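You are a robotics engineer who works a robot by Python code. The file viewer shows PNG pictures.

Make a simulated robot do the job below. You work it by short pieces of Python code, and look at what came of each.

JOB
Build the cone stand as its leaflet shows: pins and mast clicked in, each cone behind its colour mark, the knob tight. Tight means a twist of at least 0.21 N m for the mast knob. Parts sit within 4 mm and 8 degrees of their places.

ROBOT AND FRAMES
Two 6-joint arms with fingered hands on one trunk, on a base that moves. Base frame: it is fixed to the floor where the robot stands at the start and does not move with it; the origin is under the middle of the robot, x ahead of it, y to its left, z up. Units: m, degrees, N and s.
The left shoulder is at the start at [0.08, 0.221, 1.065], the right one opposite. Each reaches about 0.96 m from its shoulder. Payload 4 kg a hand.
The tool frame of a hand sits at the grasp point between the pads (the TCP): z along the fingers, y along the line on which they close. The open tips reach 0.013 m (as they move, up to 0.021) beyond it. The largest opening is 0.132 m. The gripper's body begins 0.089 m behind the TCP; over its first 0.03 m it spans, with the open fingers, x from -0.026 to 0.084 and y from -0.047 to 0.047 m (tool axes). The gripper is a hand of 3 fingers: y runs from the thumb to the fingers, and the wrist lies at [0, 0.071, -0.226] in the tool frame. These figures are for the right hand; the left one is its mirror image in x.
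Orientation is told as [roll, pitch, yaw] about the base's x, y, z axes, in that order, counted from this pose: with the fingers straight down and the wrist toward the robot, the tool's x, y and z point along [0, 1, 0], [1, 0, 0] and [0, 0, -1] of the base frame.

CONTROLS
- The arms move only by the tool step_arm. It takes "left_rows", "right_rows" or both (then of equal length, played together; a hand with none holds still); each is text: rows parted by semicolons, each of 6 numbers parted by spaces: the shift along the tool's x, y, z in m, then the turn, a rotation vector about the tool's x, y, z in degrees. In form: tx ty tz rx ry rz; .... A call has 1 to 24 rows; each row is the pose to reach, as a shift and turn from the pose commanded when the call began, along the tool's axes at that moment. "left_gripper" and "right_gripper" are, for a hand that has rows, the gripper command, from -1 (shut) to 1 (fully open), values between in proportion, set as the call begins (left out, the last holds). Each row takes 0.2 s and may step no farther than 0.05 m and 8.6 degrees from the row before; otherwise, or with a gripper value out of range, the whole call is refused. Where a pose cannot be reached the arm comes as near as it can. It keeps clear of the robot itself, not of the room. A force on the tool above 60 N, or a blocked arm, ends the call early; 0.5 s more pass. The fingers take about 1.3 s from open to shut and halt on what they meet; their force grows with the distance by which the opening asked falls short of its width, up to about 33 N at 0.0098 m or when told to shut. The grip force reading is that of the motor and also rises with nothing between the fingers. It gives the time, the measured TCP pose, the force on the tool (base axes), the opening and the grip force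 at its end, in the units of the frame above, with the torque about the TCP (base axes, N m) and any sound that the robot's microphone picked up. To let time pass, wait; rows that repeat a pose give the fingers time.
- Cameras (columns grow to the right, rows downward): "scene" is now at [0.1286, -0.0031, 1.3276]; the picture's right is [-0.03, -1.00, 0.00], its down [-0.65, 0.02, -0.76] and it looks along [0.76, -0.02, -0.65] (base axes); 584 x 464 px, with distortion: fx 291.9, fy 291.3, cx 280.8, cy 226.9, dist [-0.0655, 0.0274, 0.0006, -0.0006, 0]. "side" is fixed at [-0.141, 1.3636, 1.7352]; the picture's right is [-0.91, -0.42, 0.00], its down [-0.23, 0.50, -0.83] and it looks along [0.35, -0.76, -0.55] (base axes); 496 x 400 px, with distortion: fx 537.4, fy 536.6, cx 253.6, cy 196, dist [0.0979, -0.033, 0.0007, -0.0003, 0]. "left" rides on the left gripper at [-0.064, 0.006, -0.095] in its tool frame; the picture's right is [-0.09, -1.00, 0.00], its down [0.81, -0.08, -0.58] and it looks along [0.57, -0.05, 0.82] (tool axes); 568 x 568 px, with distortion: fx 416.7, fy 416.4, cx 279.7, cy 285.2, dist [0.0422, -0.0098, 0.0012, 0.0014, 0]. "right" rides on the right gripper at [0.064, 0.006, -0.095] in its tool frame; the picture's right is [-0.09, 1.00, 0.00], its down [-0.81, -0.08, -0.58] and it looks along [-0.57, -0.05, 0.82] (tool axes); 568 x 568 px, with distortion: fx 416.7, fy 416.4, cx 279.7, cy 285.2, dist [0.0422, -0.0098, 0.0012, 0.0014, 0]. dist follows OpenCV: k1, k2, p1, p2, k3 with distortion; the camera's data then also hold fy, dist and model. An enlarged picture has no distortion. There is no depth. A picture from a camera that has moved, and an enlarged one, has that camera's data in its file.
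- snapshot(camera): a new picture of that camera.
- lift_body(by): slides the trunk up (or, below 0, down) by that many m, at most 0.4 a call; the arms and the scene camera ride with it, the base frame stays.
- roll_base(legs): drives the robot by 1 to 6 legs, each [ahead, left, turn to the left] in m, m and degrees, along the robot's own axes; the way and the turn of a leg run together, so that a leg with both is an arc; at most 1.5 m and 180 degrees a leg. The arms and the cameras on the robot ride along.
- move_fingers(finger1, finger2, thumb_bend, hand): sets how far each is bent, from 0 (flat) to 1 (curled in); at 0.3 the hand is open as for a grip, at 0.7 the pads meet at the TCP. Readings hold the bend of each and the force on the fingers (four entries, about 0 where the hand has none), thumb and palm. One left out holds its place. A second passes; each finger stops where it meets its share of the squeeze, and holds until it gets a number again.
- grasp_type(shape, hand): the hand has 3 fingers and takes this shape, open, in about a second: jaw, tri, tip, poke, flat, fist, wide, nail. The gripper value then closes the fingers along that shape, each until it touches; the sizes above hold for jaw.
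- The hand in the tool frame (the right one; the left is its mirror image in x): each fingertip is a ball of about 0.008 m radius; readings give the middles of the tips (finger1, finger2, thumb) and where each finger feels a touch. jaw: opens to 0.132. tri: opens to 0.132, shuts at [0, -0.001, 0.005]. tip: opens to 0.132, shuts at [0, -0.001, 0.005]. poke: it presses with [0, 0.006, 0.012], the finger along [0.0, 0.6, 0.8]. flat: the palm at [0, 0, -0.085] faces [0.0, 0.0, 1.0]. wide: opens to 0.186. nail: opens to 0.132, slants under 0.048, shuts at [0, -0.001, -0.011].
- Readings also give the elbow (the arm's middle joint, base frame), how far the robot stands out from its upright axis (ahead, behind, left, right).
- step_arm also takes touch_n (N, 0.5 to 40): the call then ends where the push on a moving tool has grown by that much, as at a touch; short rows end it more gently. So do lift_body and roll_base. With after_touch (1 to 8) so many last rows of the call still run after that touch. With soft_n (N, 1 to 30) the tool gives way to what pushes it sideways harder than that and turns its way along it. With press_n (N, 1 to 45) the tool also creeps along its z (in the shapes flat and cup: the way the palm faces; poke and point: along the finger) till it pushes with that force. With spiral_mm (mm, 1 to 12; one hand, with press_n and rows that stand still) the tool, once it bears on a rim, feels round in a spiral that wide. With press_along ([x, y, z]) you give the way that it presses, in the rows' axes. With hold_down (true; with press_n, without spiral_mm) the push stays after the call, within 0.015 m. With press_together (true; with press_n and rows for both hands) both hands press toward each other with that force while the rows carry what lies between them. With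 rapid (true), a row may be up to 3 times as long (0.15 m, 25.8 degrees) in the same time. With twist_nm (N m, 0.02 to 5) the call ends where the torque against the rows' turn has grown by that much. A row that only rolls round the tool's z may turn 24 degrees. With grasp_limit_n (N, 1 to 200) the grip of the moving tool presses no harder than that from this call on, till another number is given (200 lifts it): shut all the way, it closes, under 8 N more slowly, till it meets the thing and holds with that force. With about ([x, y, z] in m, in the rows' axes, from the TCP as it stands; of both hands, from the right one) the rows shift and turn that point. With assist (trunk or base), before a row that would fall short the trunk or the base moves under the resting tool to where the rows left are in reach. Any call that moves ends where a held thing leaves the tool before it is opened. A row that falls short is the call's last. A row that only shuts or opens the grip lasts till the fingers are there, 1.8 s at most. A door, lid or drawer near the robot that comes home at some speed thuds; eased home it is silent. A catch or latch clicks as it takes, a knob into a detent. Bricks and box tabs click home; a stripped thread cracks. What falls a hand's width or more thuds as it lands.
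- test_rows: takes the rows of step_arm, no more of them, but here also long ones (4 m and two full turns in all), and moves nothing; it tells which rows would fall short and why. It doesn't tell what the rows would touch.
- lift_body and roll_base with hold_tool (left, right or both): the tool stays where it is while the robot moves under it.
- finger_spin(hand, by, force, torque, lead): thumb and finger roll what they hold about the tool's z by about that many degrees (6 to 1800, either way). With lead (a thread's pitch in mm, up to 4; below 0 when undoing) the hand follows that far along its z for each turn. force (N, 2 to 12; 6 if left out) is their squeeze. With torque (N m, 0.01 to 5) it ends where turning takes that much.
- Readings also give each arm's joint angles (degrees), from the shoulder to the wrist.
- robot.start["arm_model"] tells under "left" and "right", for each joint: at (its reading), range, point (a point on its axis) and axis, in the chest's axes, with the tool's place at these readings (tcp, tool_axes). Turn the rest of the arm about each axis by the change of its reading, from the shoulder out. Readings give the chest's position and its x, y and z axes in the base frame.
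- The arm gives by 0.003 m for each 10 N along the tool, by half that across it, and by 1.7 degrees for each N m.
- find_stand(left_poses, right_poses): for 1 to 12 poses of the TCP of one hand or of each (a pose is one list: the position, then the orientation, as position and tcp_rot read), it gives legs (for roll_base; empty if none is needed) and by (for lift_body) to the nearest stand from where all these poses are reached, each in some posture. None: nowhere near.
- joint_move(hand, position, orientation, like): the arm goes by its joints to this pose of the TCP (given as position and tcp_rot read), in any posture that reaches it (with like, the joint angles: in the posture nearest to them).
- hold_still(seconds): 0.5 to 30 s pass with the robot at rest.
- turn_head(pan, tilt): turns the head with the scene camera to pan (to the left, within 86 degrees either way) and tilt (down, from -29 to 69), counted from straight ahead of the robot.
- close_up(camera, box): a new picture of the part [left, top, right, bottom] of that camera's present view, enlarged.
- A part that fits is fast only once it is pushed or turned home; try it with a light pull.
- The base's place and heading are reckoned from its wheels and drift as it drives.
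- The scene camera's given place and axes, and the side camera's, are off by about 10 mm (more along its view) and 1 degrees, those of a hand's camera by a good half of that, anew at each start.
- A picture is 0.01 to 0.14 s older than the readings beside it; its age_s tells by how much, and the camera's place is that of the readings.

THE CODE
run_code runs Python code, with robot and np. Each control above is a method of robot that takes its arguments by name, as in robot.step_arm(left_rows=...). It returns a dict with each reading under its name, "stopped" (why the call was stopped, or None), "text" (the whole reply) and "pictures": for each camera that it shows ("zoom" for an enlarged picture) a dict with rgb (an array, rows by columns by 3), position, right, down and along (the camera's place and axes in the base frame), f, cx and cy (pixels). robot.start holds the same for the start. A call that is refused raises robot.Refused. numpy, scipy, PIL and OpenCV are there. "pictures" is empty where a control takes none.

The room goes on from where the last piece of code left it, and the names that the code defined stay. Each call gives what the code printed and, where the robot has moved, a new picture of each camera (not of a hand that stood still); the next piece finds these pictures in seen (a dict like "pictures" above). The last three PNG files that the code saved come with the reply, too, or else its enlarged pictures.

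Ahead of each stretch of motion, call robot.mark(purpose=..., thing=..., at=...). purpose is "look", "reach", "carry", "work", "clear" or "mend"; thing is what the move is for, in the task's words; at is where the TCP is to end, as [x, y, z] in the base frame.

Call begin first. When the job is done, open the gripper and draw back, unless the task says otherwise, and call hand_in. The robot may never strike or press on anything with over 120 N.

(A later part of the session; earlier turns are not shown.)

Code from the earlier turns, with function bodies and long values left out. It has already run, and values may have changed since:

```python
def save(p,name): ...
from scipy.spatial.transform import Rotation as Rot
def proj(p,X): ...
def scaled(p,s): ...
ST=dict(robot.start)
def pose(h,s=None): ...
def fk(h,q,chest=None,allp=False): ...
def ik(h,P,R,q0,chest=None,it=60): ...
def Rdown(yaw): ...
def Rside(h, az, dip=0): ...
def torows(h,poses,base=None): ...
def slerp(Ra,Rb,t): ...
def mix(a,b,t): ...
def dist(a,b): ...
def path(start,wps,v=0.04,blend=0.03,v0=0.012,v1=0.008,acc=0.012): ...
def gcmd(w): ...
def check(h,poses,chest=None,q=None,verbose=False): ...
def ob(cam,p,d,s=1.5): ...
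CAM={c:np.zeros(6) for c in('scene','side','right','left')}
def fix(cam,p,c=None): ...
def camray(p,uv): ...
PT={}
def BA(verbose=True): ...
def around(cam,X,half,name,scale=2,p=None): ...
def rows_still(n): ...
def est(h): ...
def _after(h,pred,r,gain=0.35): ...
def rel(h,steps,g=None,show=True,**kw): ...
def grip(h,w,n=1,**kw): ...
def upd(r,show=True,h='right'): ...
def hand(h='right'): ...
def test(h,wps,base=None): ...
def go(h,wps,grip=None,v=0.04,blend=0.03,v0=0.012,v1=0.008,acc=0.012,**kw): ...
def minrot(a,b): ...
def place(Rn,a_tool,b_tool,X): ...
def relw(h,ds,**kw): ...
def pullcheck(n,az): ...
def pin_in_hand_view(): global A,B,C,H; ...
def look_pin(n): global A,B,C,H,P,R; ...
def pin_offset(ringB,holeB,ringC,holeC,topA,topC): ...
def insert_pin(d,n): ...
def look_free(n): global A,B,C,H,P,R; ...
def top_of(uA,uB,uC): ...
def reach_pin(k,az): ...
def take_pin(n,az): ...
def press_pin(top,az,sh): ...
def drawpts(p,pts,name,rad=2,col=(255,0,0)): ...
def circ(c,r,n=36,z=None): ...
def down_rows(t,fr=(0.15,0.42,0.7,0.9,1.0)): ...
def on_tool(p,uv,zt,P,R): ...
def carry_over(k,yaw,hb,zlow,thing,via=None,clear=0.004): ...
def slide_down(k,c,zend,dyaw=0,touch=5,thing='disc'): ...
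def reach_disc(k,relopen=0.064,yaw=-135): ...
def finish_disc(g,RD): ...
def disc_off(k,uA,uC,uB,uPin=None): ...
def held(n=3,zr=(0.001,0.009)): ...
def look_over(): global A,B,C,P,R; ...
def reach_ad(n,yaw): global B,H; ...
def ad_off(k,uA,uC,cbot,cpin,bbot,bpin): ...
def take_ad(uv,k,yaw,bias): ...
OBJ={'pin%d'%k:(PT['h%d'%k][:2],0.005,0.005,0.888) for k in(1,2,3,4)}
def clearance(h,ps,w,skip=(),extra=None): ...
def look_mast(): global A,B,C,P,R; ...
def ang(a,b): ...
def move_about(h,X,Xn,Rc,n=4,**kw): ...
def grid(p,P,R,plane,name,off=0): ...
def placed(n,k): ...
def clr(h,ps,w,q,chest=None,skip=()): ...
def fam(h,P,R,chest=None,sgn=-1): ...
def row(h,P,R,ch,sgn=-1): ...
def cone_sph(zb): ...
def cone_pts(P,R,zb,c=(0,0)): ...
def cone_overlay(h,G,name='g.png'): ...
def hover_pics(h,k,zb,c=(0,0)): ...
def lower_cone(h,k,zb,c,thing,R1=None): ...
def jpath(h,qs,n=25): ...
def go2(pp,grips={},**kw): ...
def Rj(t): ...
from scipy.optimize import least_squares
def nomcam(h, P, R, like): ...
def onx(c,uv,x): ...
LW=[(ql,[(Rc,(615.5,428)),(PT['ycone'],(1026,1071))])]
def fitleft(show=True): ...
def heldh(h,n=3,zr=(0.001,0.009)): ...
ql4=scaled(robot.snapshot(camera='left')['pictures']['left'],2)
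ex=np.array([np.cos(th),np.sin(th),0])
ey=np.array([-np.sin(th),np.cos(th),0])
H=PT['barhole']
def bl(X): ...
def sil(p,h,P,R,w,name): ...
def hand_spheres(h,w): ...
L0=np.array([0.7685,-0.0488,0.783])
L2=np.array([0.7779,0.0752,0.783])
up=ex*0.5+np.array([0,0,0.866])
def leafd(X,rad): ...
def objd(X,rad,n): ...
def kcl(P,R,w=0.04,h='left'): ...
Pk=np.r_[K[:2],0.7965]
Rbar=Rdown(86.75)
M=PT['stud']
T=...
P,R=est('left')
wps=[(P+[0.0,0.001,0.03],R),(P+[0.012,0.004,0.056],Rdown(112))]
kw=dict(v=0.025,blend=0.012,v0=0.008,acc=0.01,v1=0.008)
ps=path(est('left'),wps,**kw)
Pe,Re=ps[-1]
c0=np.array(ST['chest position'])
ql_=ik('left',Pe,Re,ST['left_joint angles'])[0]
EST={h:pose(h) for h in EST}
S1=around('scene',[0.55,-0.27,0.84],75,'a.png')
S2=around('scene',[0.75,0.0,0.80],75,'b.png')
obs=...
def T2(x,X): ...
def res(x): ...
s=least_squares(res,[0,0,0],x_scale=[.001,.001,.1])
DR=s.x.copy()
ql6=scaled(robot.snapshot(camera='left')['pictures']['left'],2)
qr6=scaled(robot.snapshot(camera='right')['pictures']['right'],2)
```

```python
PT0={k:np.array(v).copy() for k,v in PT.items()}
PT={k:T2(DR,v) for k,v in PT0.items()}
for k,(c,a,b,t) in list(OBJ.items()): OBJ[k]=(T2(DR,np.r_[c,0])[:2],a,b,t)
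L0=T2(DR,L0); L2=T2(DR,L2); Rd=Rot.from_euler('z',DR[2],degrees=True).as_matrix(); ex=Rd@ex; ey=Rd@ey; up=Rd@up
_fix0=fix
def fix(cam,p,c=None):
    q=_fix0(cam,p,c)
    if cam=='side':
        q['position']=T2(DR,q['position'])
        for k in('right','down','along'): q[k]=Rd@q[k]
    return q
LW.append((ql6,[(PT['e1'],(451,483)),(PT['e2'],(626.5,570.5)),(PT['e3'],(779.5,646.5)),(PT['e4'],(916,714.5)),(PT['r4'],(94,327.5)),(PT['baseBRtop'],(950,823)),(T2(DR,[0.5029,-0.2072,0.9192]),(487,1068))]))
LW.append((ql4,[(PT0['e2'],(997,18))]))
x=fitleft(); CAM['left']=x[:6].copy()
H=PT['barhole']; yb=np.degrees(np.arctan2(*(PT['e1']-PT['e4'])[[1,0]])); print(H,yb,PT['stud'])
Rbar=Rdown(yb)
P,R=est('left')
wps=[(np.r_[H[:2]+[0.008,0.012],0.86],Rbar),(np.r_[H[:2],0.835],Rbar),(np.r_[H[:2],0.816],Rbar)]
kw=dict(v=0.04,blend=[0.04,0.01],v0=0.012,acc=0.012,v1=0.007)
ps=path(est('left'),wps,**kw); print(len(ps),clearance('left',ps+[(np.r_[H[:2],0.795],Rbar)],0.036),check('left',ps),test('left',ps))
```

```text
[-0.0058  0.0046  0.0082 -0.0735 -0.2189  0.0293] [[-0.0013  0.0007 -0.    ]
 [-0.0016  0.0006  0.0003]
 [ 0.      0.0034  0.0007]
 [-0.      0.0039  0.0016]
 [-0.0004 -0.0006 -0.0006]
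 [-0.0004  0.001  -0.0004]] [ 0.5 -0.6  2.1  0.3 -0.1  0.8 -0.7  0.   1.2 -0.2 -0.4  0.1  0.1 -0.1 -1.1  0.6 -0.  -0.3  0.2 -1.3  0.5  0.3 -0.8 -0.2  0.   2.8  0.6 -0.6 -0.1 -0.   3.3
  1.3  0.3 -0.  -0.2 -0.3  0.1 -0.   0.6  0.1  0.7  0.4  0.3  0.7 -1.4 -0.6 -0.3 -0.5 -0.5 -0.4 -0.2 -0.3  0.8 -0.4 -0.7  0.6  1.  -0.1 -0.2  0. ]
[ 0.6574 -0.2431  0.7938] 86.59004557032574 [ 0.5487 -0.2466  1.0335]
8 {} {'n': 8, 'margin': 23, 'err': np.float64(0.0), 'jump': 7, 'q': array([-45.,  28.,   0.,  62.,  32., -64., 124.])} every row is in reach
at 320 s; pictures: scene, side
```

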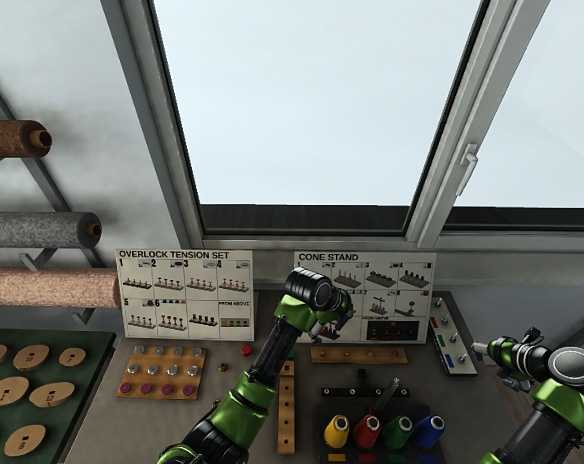

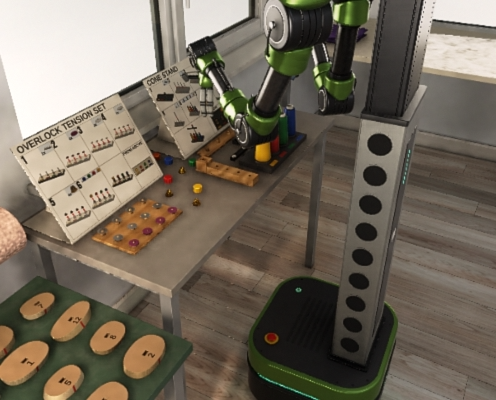

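```python
LW=[LW[0],LW[1],LW[4],LW[5]]
x=fitleft(); CAM['left']=x[:6].copy()
robot.mark(purpose='reach',thing='guide bar',at=[H[0],H[1],0.795])
r=go('left',wps,grip=0.034,**kw); hand('left')
def barpts(H,ex,ey,ez=np.array([0,0,1.])):
    def p(a,b,c=0): return H+ex*a/1e3+ey*b/1e3+ez*c/1e3
    return [p(a,b) for a in(-11,11) for b in(-11,11)]+[p(a,b) for a in(-4.3,4.3) for b in(-4.3,4.3)]+[p(11,b,-12) for b in(-11,11)]+[p(-52,b,-1.5) for b in(-108,-36,36,108)]+[p(-43,b,-2) for b in(-6,6)]
def gam(p,g=0.55):
    q=dict(p); q['rgb']=(255*(p['rgb']/255.)**g).astype(np.uint8); return q
q=scaled(robot.snapshot(camera='left')['pictures']['left'],2); q['_pose']=pose('left')
drawpts(gam(fix('left',q)),barpts(H,ex,ey),'g.png',col=(255,0,255))
Z=around('left',H,110,'z.png'); drawpts(gam(fix('left',Z)),barpts(H,ex,ey),'z.png',col=(255,0,255))
```

```text
[-0.006   0.0044  0.0088 -0.1345 -0.0749  0.0655] [[-0.0013  0.0008 -0.0002]
 [-0.0015  0.0006  0.0003]
 [-0.0003  0.     -0.0004]
 [-0.0002  0.0013 -0.0005]] [-0.3 -0.8  1.6  0.5 -0.4  0.7 -1.   0.1  1.5 -0.2 -0.3  0.  -0.1 -0.  -1.1  0.6 -0.1 -0.3  0.2 -1.3  0.5  0.2  0.3  0.  -0.1 -0.3  0.1 -0.1  0.5 -0.1  0.3
  0.3  0.   0.4 -1.1 -0.3 -0.2  0.  -0.3 -0.5 -0.3 -0.2  1.1 -0.5 -0.8  0.6  1.1 -0.1 -0.1  0.1]
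t 322.9 stop: None | P [0.6551, -0.2434, 0.8167] [-0.1, -0.2, 86.6] F [0.2, 0.1, 1.1]  T [0.0, -0.01, 0.0] open 0.0343 gf 0.0
{'finger forces': [0.1, 0.0, 0.1, 0.0, 0.0, 0.0], 'fingertips': [[-0.0114, 0.0247, 0.0055], [0.0119, 0.0247, 0.0056], [0.0001, -0.0254, 0.0039]], 'joint angles': [-45.0, 28.5, 0.0, 61.6, 31.9, -64.6, 124.2]} chest [0.1884, -0.0025, 1.3928]
at 323 s; pictures: scene, left, side, g.png, z.png
```

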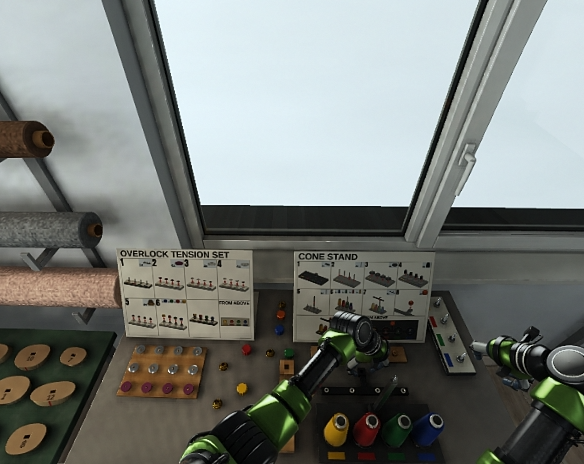

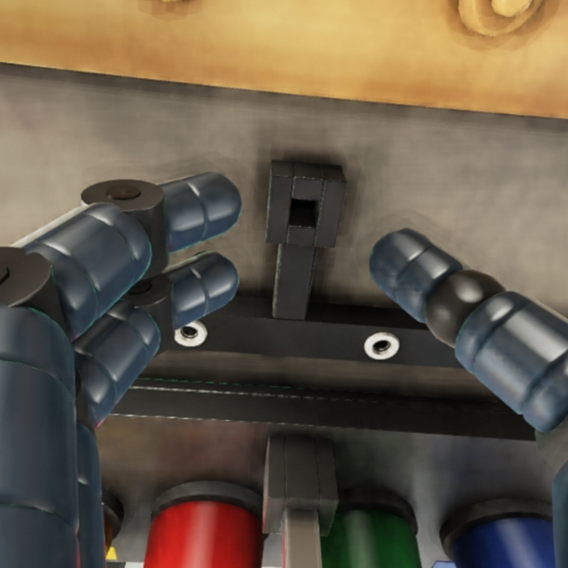

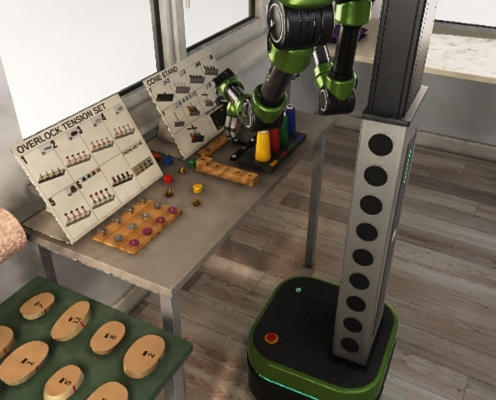

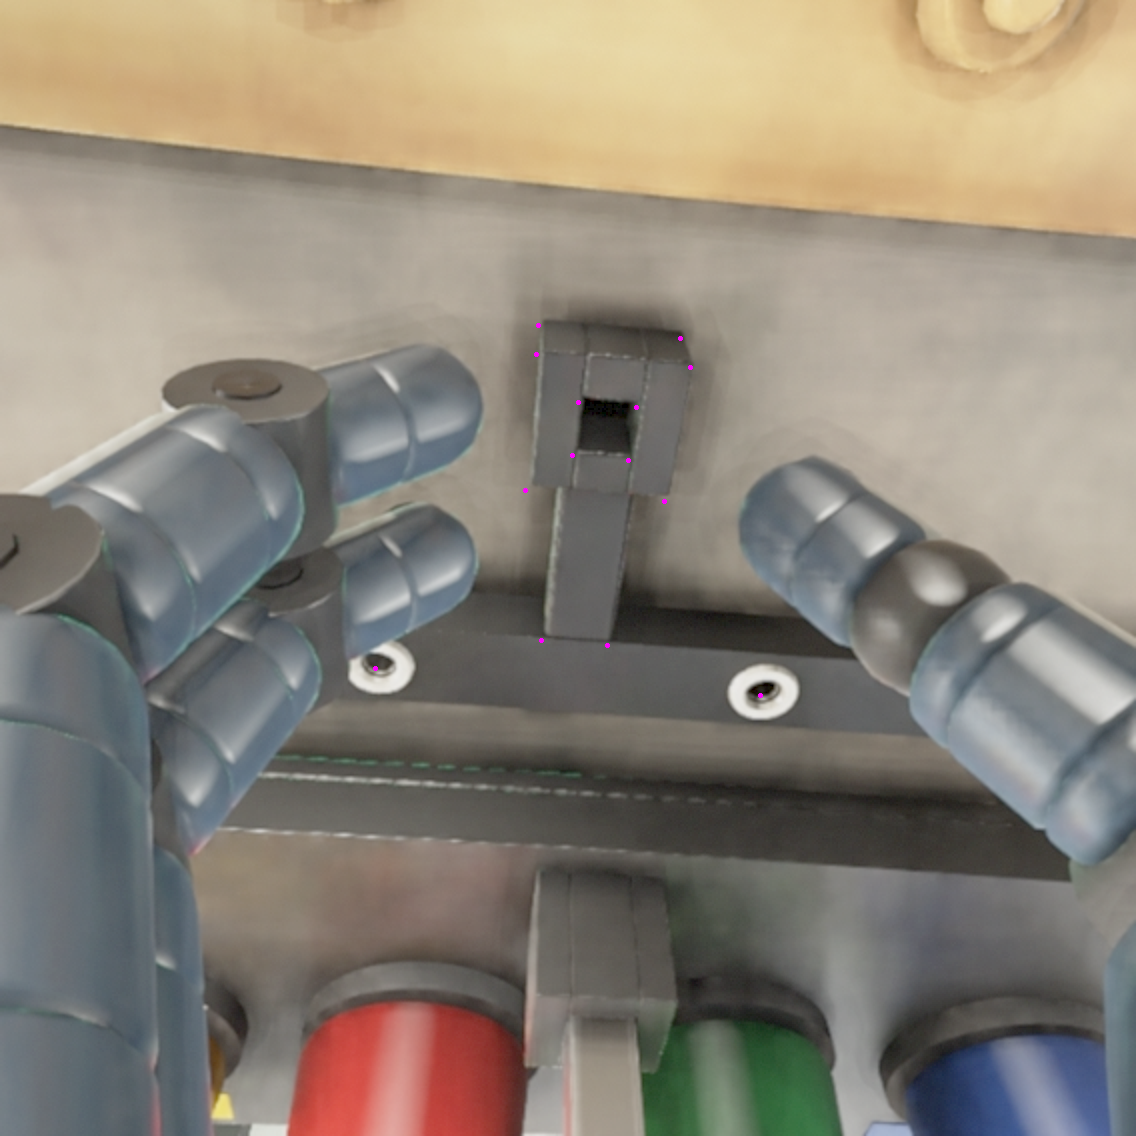

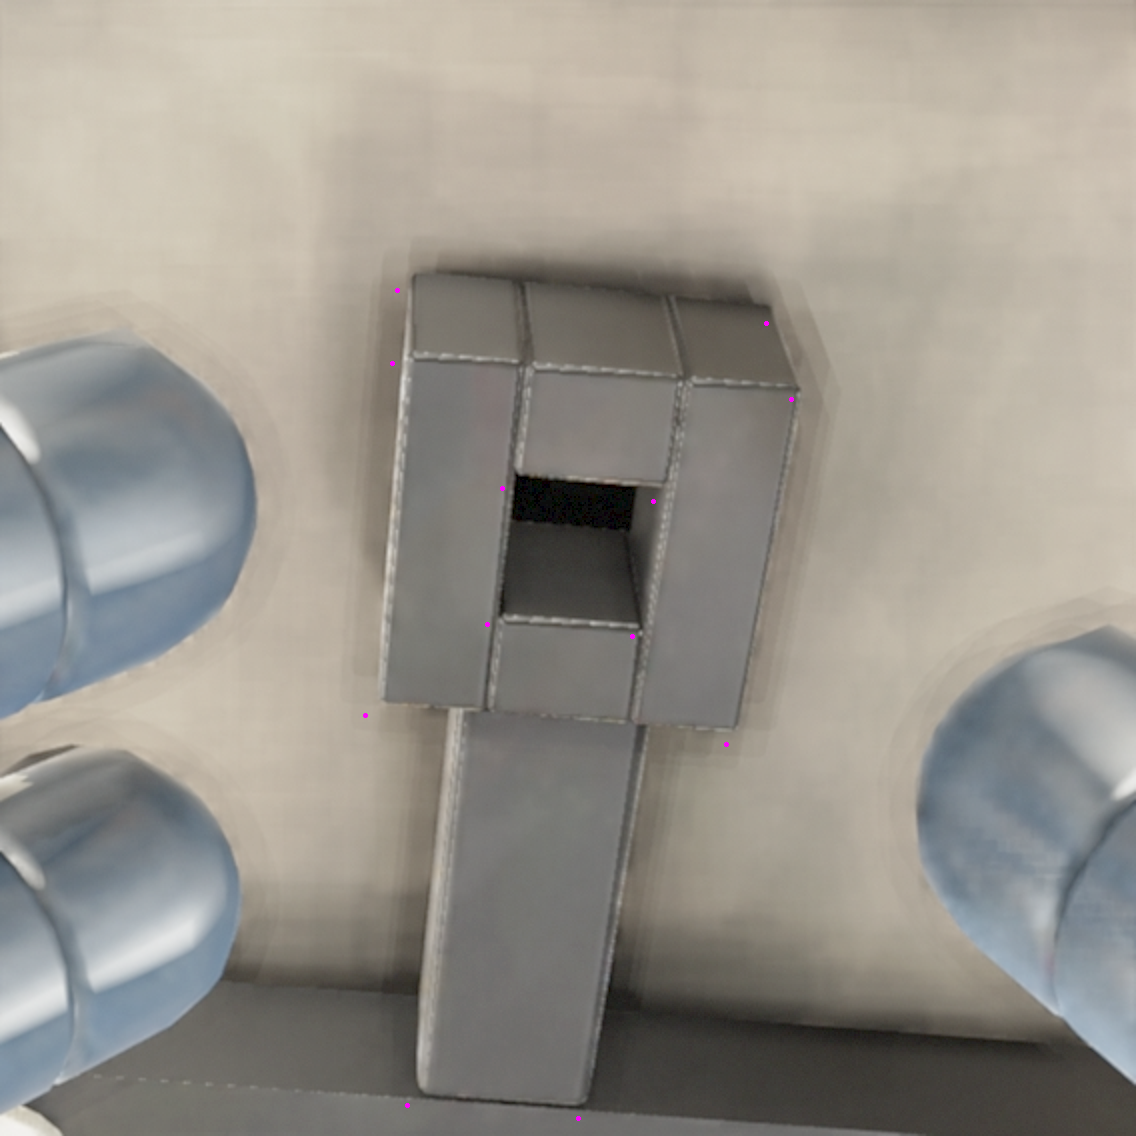

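```python
BM=dict(bl=(10.8,10.8,0),br=(10.8,-10.8,0),fl=(-10.8,10.8,0),fr=(-10.8,-10.8,0),blb=(10.8,10.8,-12),brb=(10.8,-10.8,-12),h_bl=(4.35,4.35,0),h_br=(4.35,-4.35,0),h_fl=(-4.35,4.35,0),h_fr=(-4.35,-4.35,0),sl=(-43,6,-2),sr=(-43,-6,-2),e1=(-52,108,-1.5),e2=(-52,36,-1.5),e3=(-52,-36,-1.5),e4=(-52,-108,-1.5))
BM={k:np.array(v)/1e3 for k,v in BM.items()}
def fitrigid(obs,M,X0,R0,prior=None,show=True):
    def res(x):
        Rr=Rot.from_rotvec(np.radians(x[3:])).as_matrix()@R0
        o=[(proj(c,X0+x[:3]+Rr@M[k])[0]-uv)/sg for c,k,uv,sg in obs]
        if prior is not None: o.append(x/np.array(prior))
        return np.concatenate(o)
    s=least_squares(res,np.zeros(6),x_scale=[.001]*3+[.3]*3)
    if show: print('res',np.round(s.fun,1),'sd',np.round(np.sqrt(np.diag(np.linalg.inv(s.jac.T@s.jac)))*[1e3,1e3,1e3,1,1,1],2))
    return X0+s.x[:3],Rot.from_rotvec(np.radians(s.x[3:])).as_matrix()@R0
cz,cq=fix('left',Z),fix('left',q)
ob_=[(cz,k,uv,3) for k,uv in dict(bl=(407,355),br=(800,386),fl=(381,701),fr=(738,729),blb=(411,273),brb=(769,306),h_bl=(515,474),h_br=(668,485),h_fl=(499,619),h_fr=(643,628),sl=(421,1095),sr=(589,1106)).items()]+[(cq,'e2',(381,666),1),(cq,'e3',(763,691),1)]
RB0=np.c_[ex,ey,[0,0,1]]
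Xb,Rb_=fitrigid(ob_,BM,H,RB0,prior=[.01,.01,.01,.4,.4,5])
P,R=pose('left'); print(Xb,Xb-H,np.degrees(Rot.from_matrix(Rb_).as_euler('xyz')),'in tool',R.T@(Xb-P),np.degrees(np.arctan2(*(R.T@Rb_[:,1])[[0,1]])))
```

```text
res [ 0.2 -0.3  0.   0.4 -0.2 -0.1 -0.7 -0.5 -0.2  2.3  1.4  1.7 -0.6  0.1 -0.5  0.6 -0.4 -2.   0.7 -1.2 -0.8  0.1  0.2  0.2 -1.5 -0.5  2.1 -0.8  0.1 -0.1 -0.
  0.8 -0.5  0. ] sd [0.16 0.06 0.36 0.23 0.25 0.11]
[ 0.6582 -0.2438  0.7937] [ 0.0008 -0.0006 -0.0001] [ 0.3246 -0.1988 -3.258 ] in tool [-0.0031 -0.0003  0.023 ] 0.14293391176589773
at 323 s; pictures: none, as the robot has not moved
```

```python
Pe,Re=est('left'); d=Xb-P; d[2]=0
p1=Pe+d+[0,0,-0.007]; p2=np.r_[p1[:2],0.7935]
robot.mark(purpose='reach',thing='guide bar',at=[p2[0],p2[1],0.795])
r=go('left',[(p1,Re),(p2,Re)],v=0.005,v0=0.004,v1=0.002,acc=0.002,blend=0.003,touch_n=3,grasp_limit_n=12); hand('left')
Z=around('left',Xb,110,'z.png'); P,R=pose('left')
drawpts(gam(fix('left',Z)),[Xb+Rb_@v for v in BM.values()]+[P+R@np.array(t) for t in ST['left_fingertips']],'z.png',col=(255,0,255)); print(R.T@(Xb-P))
```

```text
t 324.7 stop: None | P [0.6594, -0.2447, 0.7957] [-0.1, -0.2, 86.6] F [-1.2, 0.3, -0.7]  T [0.04, 0.02, 0.01] open 0.0343 gf 0.0
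{'finger forces': [0.1, 0.1, 0.0, 0.0, 0.0, 0.0], 'fingertips': [[-0.0114, 0.0247, 0.0055], [0.0119, 0.0247, 0.0056], [0.0001, -0.0254, 0.0039]], 'joint angles': [-44.8, 29.8, 0.0, 55.6, 33.3, -60.8, 121.3]} chest [0.1884, -0.0025, 1.3928]
[0.0012 0.0008 0.002 ]
at 325 s; pictures: scene, left, side, z.png
```

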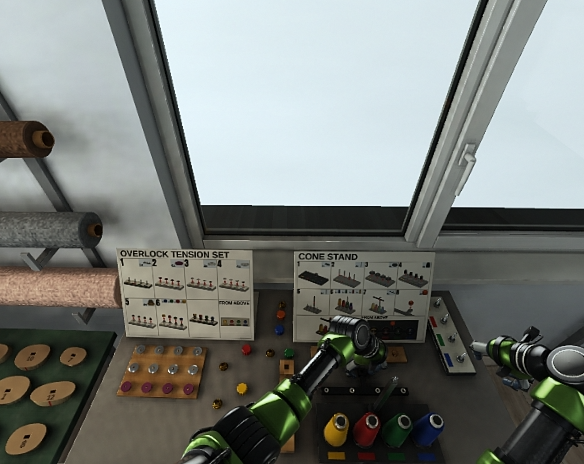

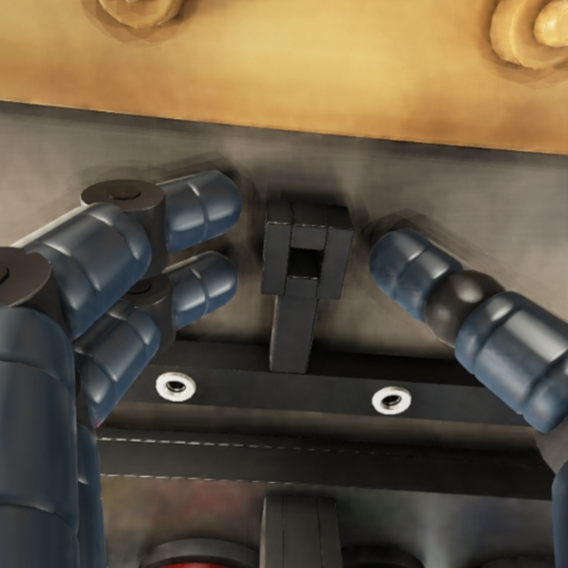

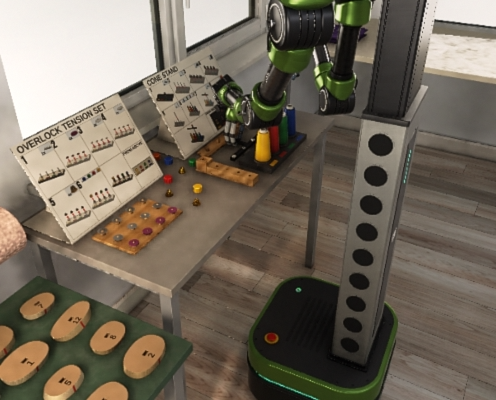

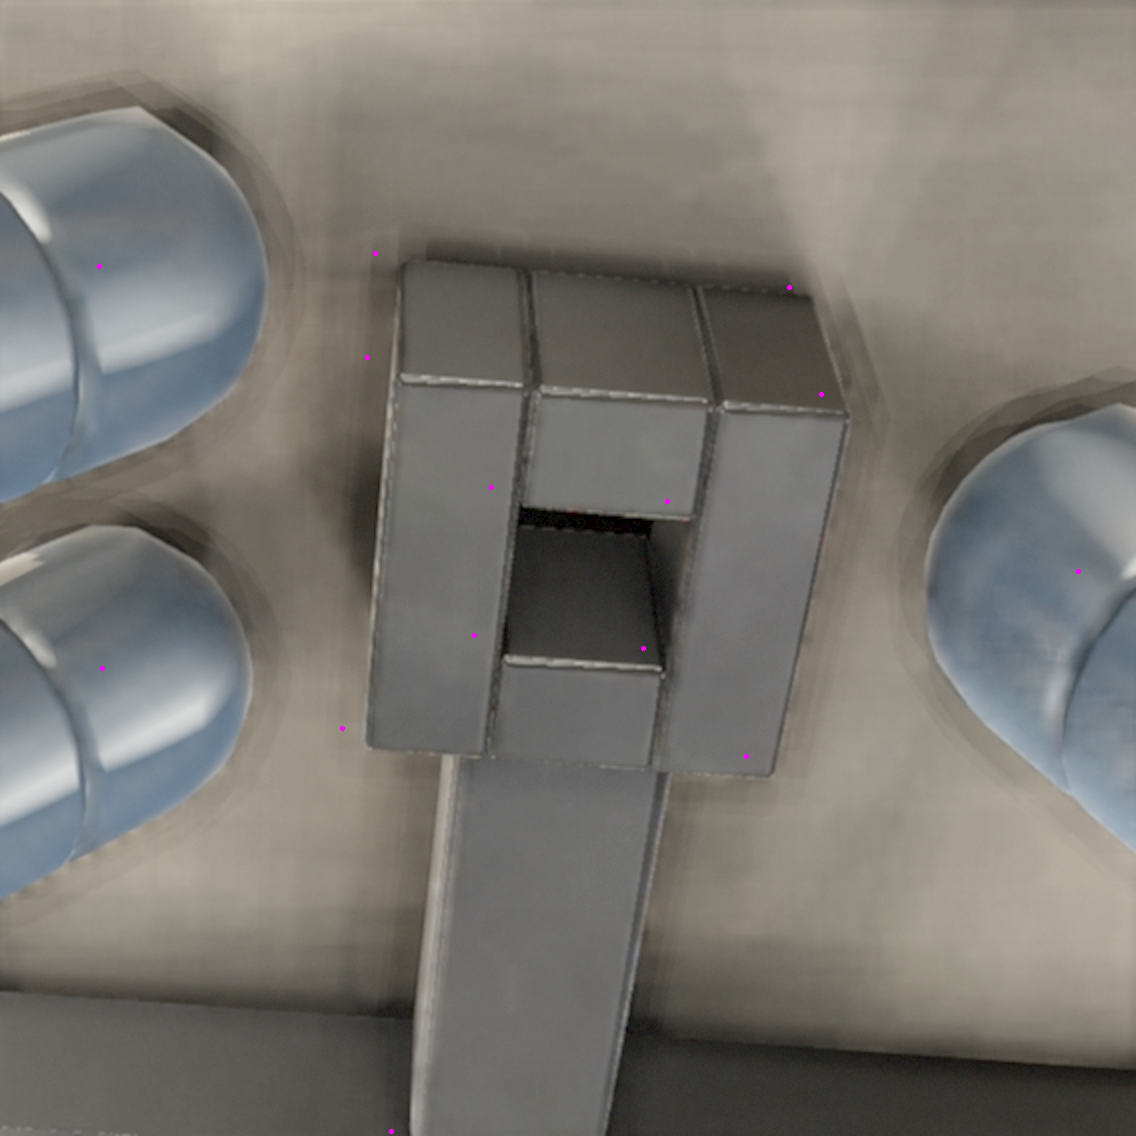

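```python
q=scaled(robot.snapshot(camera='left')['pictures']['left'],2)
cz,cq=fix('left',Z),fix('left',q)
ob_=[(cz,k,uv,3) for k,uv in dict(bl=(394,377),br=(849,413),fl=(366,747),fr=(775,776),blb=(403,260),brb=(811,296),h_bl=(521,506),h_br=(696,519),h_fl=(502,660),h_fr=(666,670)).items()]+[(cq,'e2',(352,771),1.5),(cq,'e3',(783,801),1.5)]
Xb,Rb_=fitrigid(ob_,BM,H,RB0,prior=[.01,.01,.01,.4,.4,5])
P,R=pose('left'); print(Xb,'in tool',R.T@(Xb-P),np.degrees(np.arctan2(*(R.T@Rb_[:,1])[[0,1]])))
```

```text
res [ 0.  -0.7  0.9 -0.1 -0.5 -0.5 -1.  -0.1 -0.8  2.5  2.4  2.4 -1.2 -0.2 -0.3  0.2 -0.9 -2.2  1.  -1.2 -0.6  0.8  1.2 -0.9  0.1 -0.2  0.1  0.4 -1.1 -0. ] sd [0.18 0.05 0.31 0.23 0.24 0.14]
[ 0.6581 -0.2451  0.7951] in tool [ 0.0013 -0.0004  0.0006] -0.014999073142301882
at 325 s; pictures: none, as the robot has not moved
```

```python
r=rel('left',[[0.001,0,0]]*4,g=0.0,grasp_limit_n=12); hand('left')
Z=around('left',Xb,110,'z.png'); P,R=pose('left')
drawpts(gam(fix('left',Z)),[Xb+Rb_@v for v in BM.values()]+[P+R@np.array(t) for t in ST['left_fingertips']],'z.png',col=(255,0,255)); print(R.T@(Xb-P))
```

```text
t 326.4 stop: None | P [0.6587, -0.2428, 0.7943] [-0.1, -0.3, 86.6] F [-0.7, 0.8, -0.3] [0.21, 0.28, 0.23] T [0.03, -0.03, -0.01] open 0.0191 gf 12.3
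{'finger forces': [5.5, 5.6, 0.0, 0.1, 11.1, 0.1], 'fingertips': [[-0.0118, 0.0153, 0.0055], [0.012, 0.0168, 0.0051], [-0.0009, -0.0179, 0.0031]], 'touch': [[-0.0095, 0.0105, 0.005], [0.0108, 0.0095, 0.0054], [0.0006, -0.0113, 0.0033]], 'joint angles': [-44.9, 29.7, 0.0, 55.8, 33.2, -60.8, 121.3]} chest [0.1885, -0.0025, 1.3928]
[ 0.0005 -0.0023 -0.0008]
at 326 s; pictures: scene, left, side, z.png
```

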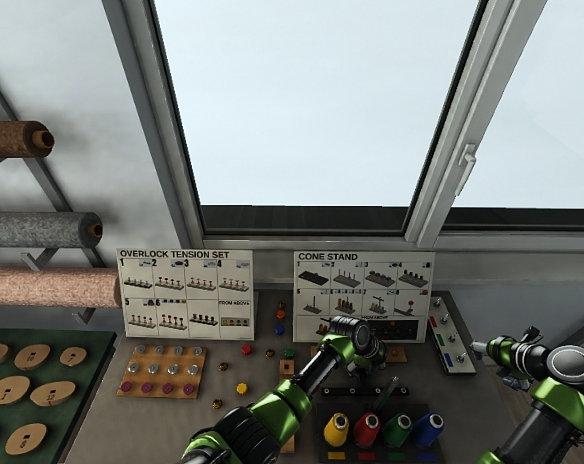

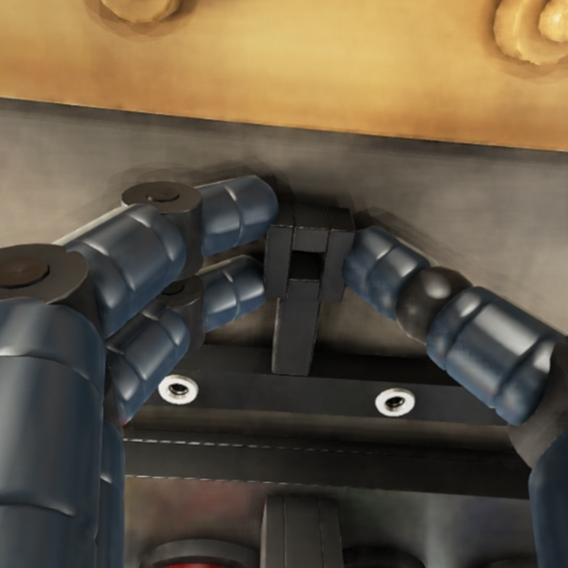

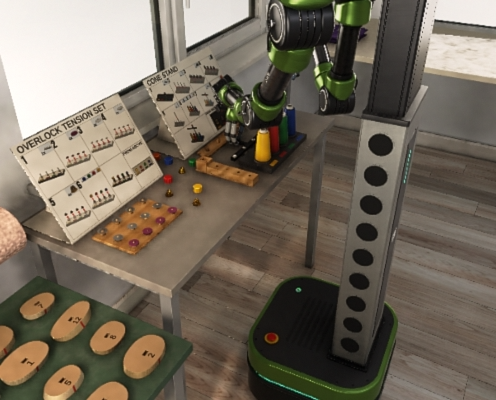

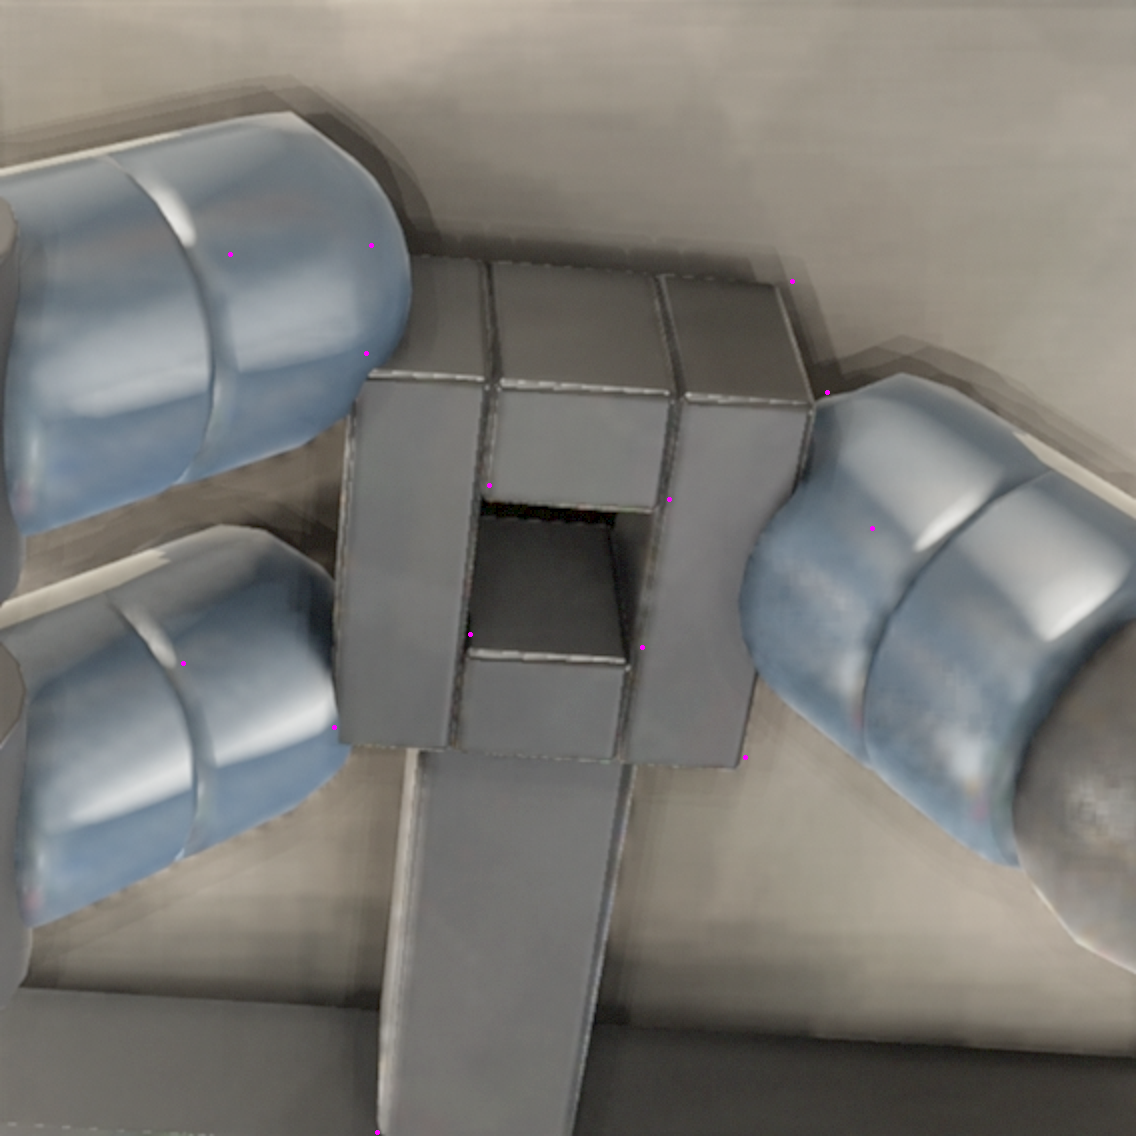

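```python
M=PT['stud']
robot.mark(purpose='carry',thing='guide bar',at=[M[0],M[1],1.025])
P,R=est('left')
r=go('left',[(P+[0,0,0.04],R)],v=0.015,v0=0.003,acc=0.004,v1=0.008); hand('left')
P,R=pose('left')
Z=around('left',P+R@[0.001,0,0.0],110,'z.png'); save(gam(Z),'z.png')
q=scaled(robot.snapshot(camera='left')['pictures']['left'],2); save(gam(q),'g.png')
A=around('scene',P+[-0.04,0,0],62,'a.png')
```

```text
t 327.9 stop: None | P [0.6592, -0.243, 0.834] [-0.2, -0.2, 86.6] F [0.3, -0.2, 0.0]  T [-0.03, -0.07, 0.0] open 0.0196 gf 12.0
{'finger forces': [5.6, 5.7, 0.1, 0.0, 11.4, 0.0], 'fingertips': [[-0.0118, 0.0153, 0.0055], [0.012, 0.0168, 0.0051], [-0.0009, -0.0179, 0.0031]], 'touch': [[-0.0099, 0.0113, 0.0056], [0.011, 0.0097, 0.005], [0.0002, -0.0105, 0.0028]], 'joint angles': [-44.8, 28.5, 0.0, 64.4, 31.3, -67.1, 125.7]} chest [0.1884, -0.0025, 1.3928]
at 328 s; pictures: scene, left, side, z.png, g.png, a.png
```

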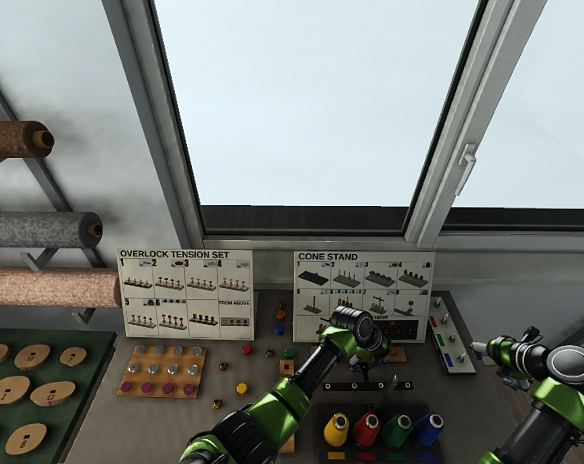

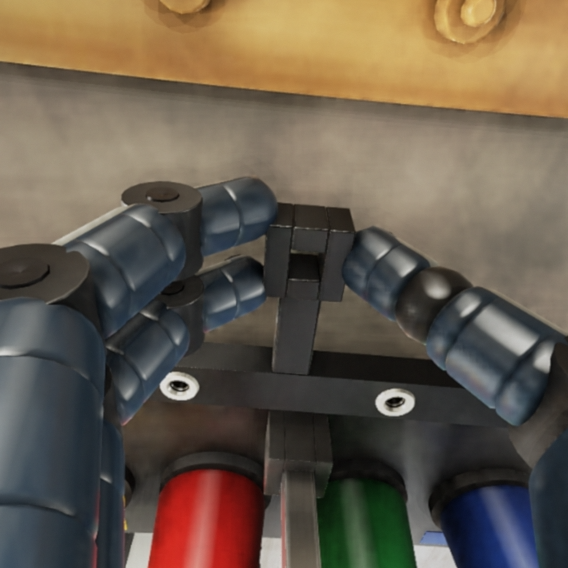

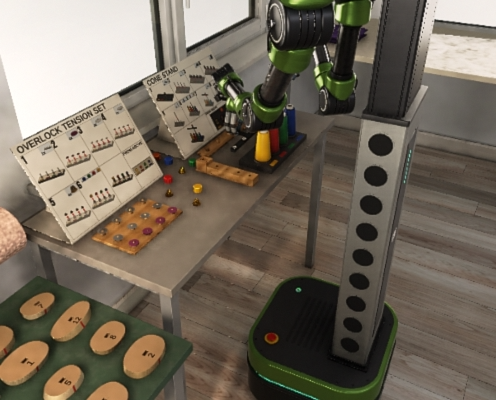

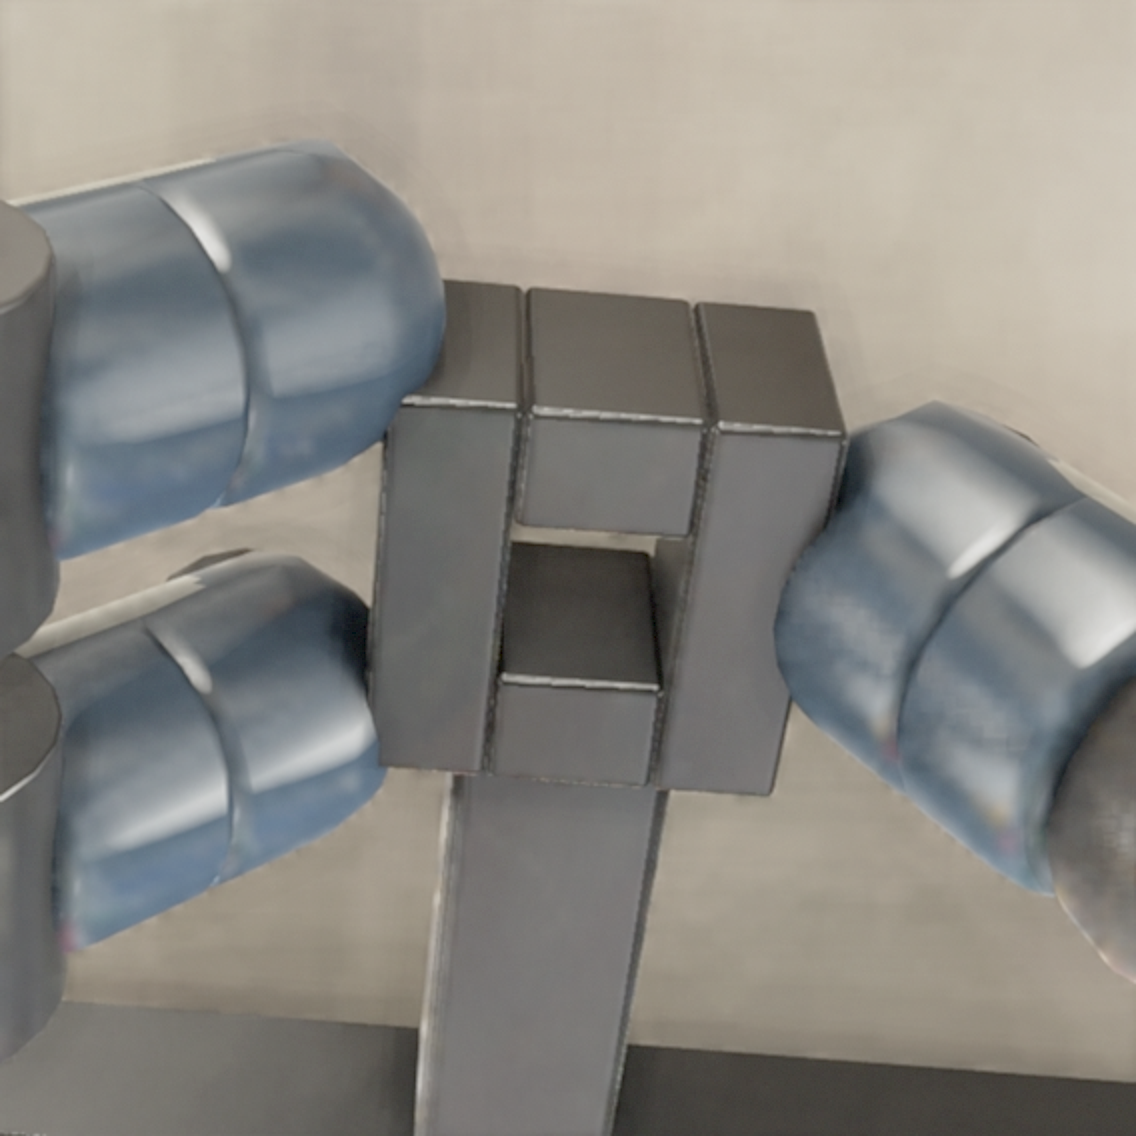

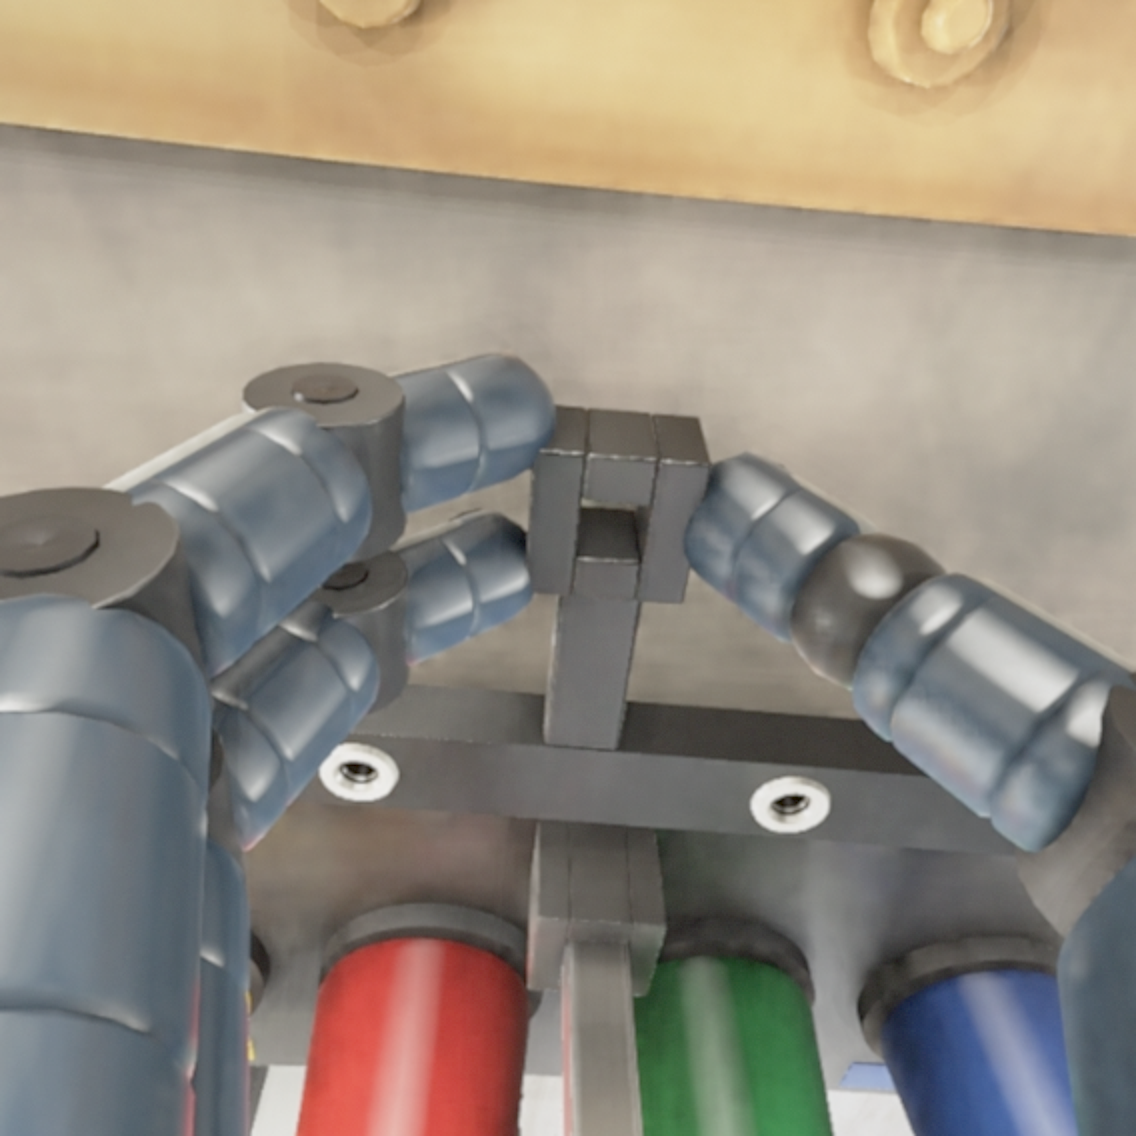

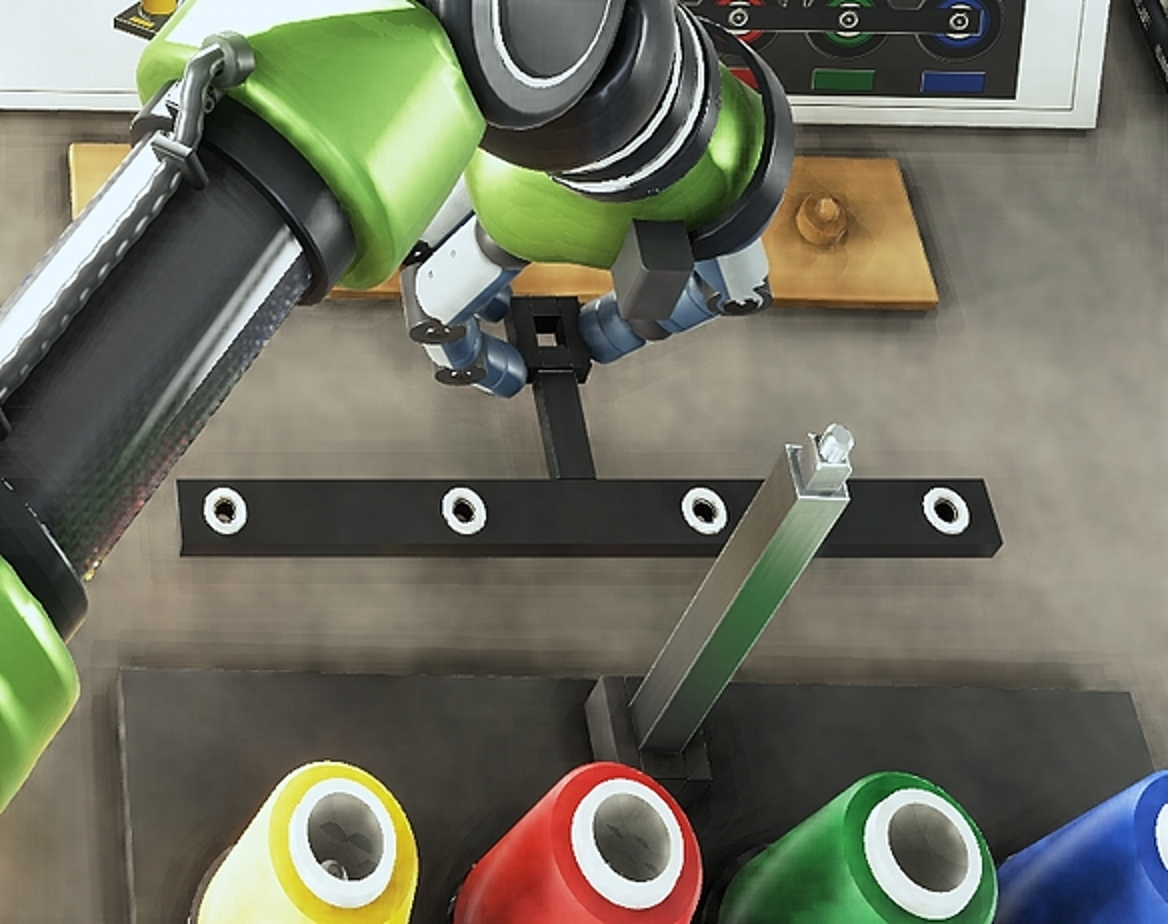

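```python
cz,cq,ca=fix('left',Z),fix('left',q),fix('scene',A)
BM['blb'][2]=BM['brb'][2]=-0.0125
ob_=[(cz,k,uv,3) for k,uv in dict(br=(847,433),fr=(774,795),brb=(816,311),h_bl=(517,523),h_br=(694,537),h_fl=(498,679),h_fr=(662,688)).items()]+[(cq,'e2',(358,772),1),(cq,'e3',(790,804),1),(cq,'sl',(544,743),2),(cq,'sr',(619,750),2)]
P,R=pose('left')
Xb,Rb_=fitrigid(ob_,BM,P,RB0); print('hand cam',R.T@(Xb-P),np.degrees(Rot.from_matrix(Rb_).as_euler('xyz')))
ob2=[(ca,k,uv,1.5) for k,uv in dict(e1=(225,510.5),e2=(464,510),e3=(704,510),e4=(946,510.5)).items()]
Xs,Rs=fitrigid(ob2,BM,Xb,Rb_,prior=[.003,.003,.002,3,1,3]); print('scene',R.T@(Xs-P),np.degrees(Rot.from_matrix(Rs).as_euler('xyz')))
bt=R.T@(Xb-P); bR=R.T@Rb_
A2=around('scene',M-[0,0,0.012],12,'a.png'); C2=around('side',M-[0,0,0.012],14,'c.png')
def mastpts(M,yaw=-3.4):
    Rm=Rot.from_euler('z',yaw,degrees=True).as_matrix()
    return [M]+[M+Rm@[a*s,b*s,z] for s,z in((0.004,-0.009),(0.004,-0.0205),(0.006,-0.0205)) for a in(-1,1) for b in(-1,1)]
drawpts(fix('scene',A2),mastpts(M),'a.png',col=(255,0,255)); drawpts(fix('side',C2),mastpts(M),'c.png',col=(255,0,255))
```

```text
res [ 0.7  0.2 -0.9 -0.3  0.7  1.6 -1.2  0.7 -0.6  0.9 -0.4 -2.4  1.7 -0.9 -0.3  0.1  0.8 -0.8 -0.3  1.1 -0.5  0.3] sd [0.23 0.08 0.39 0.22 0.28 0.12]
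hand cam [ 0.0023 -0.0013 -0.0012] [-0.9595 -1.1355 -2.8603]
res [-0.1 -0.2  0.   0.2  0.3  0.2 -0.1 -0.2 -0.1  0.4 -0.2  0.  -0.1  0.1] sd [0.7  0.68 1.84 0.79 0.98 0.29]
scene [ 0.0028 -0.0001 -0.0008] [-0.9451 -1.2198 -2.5042]
at 328 s; pictures: a.png, c.png
```

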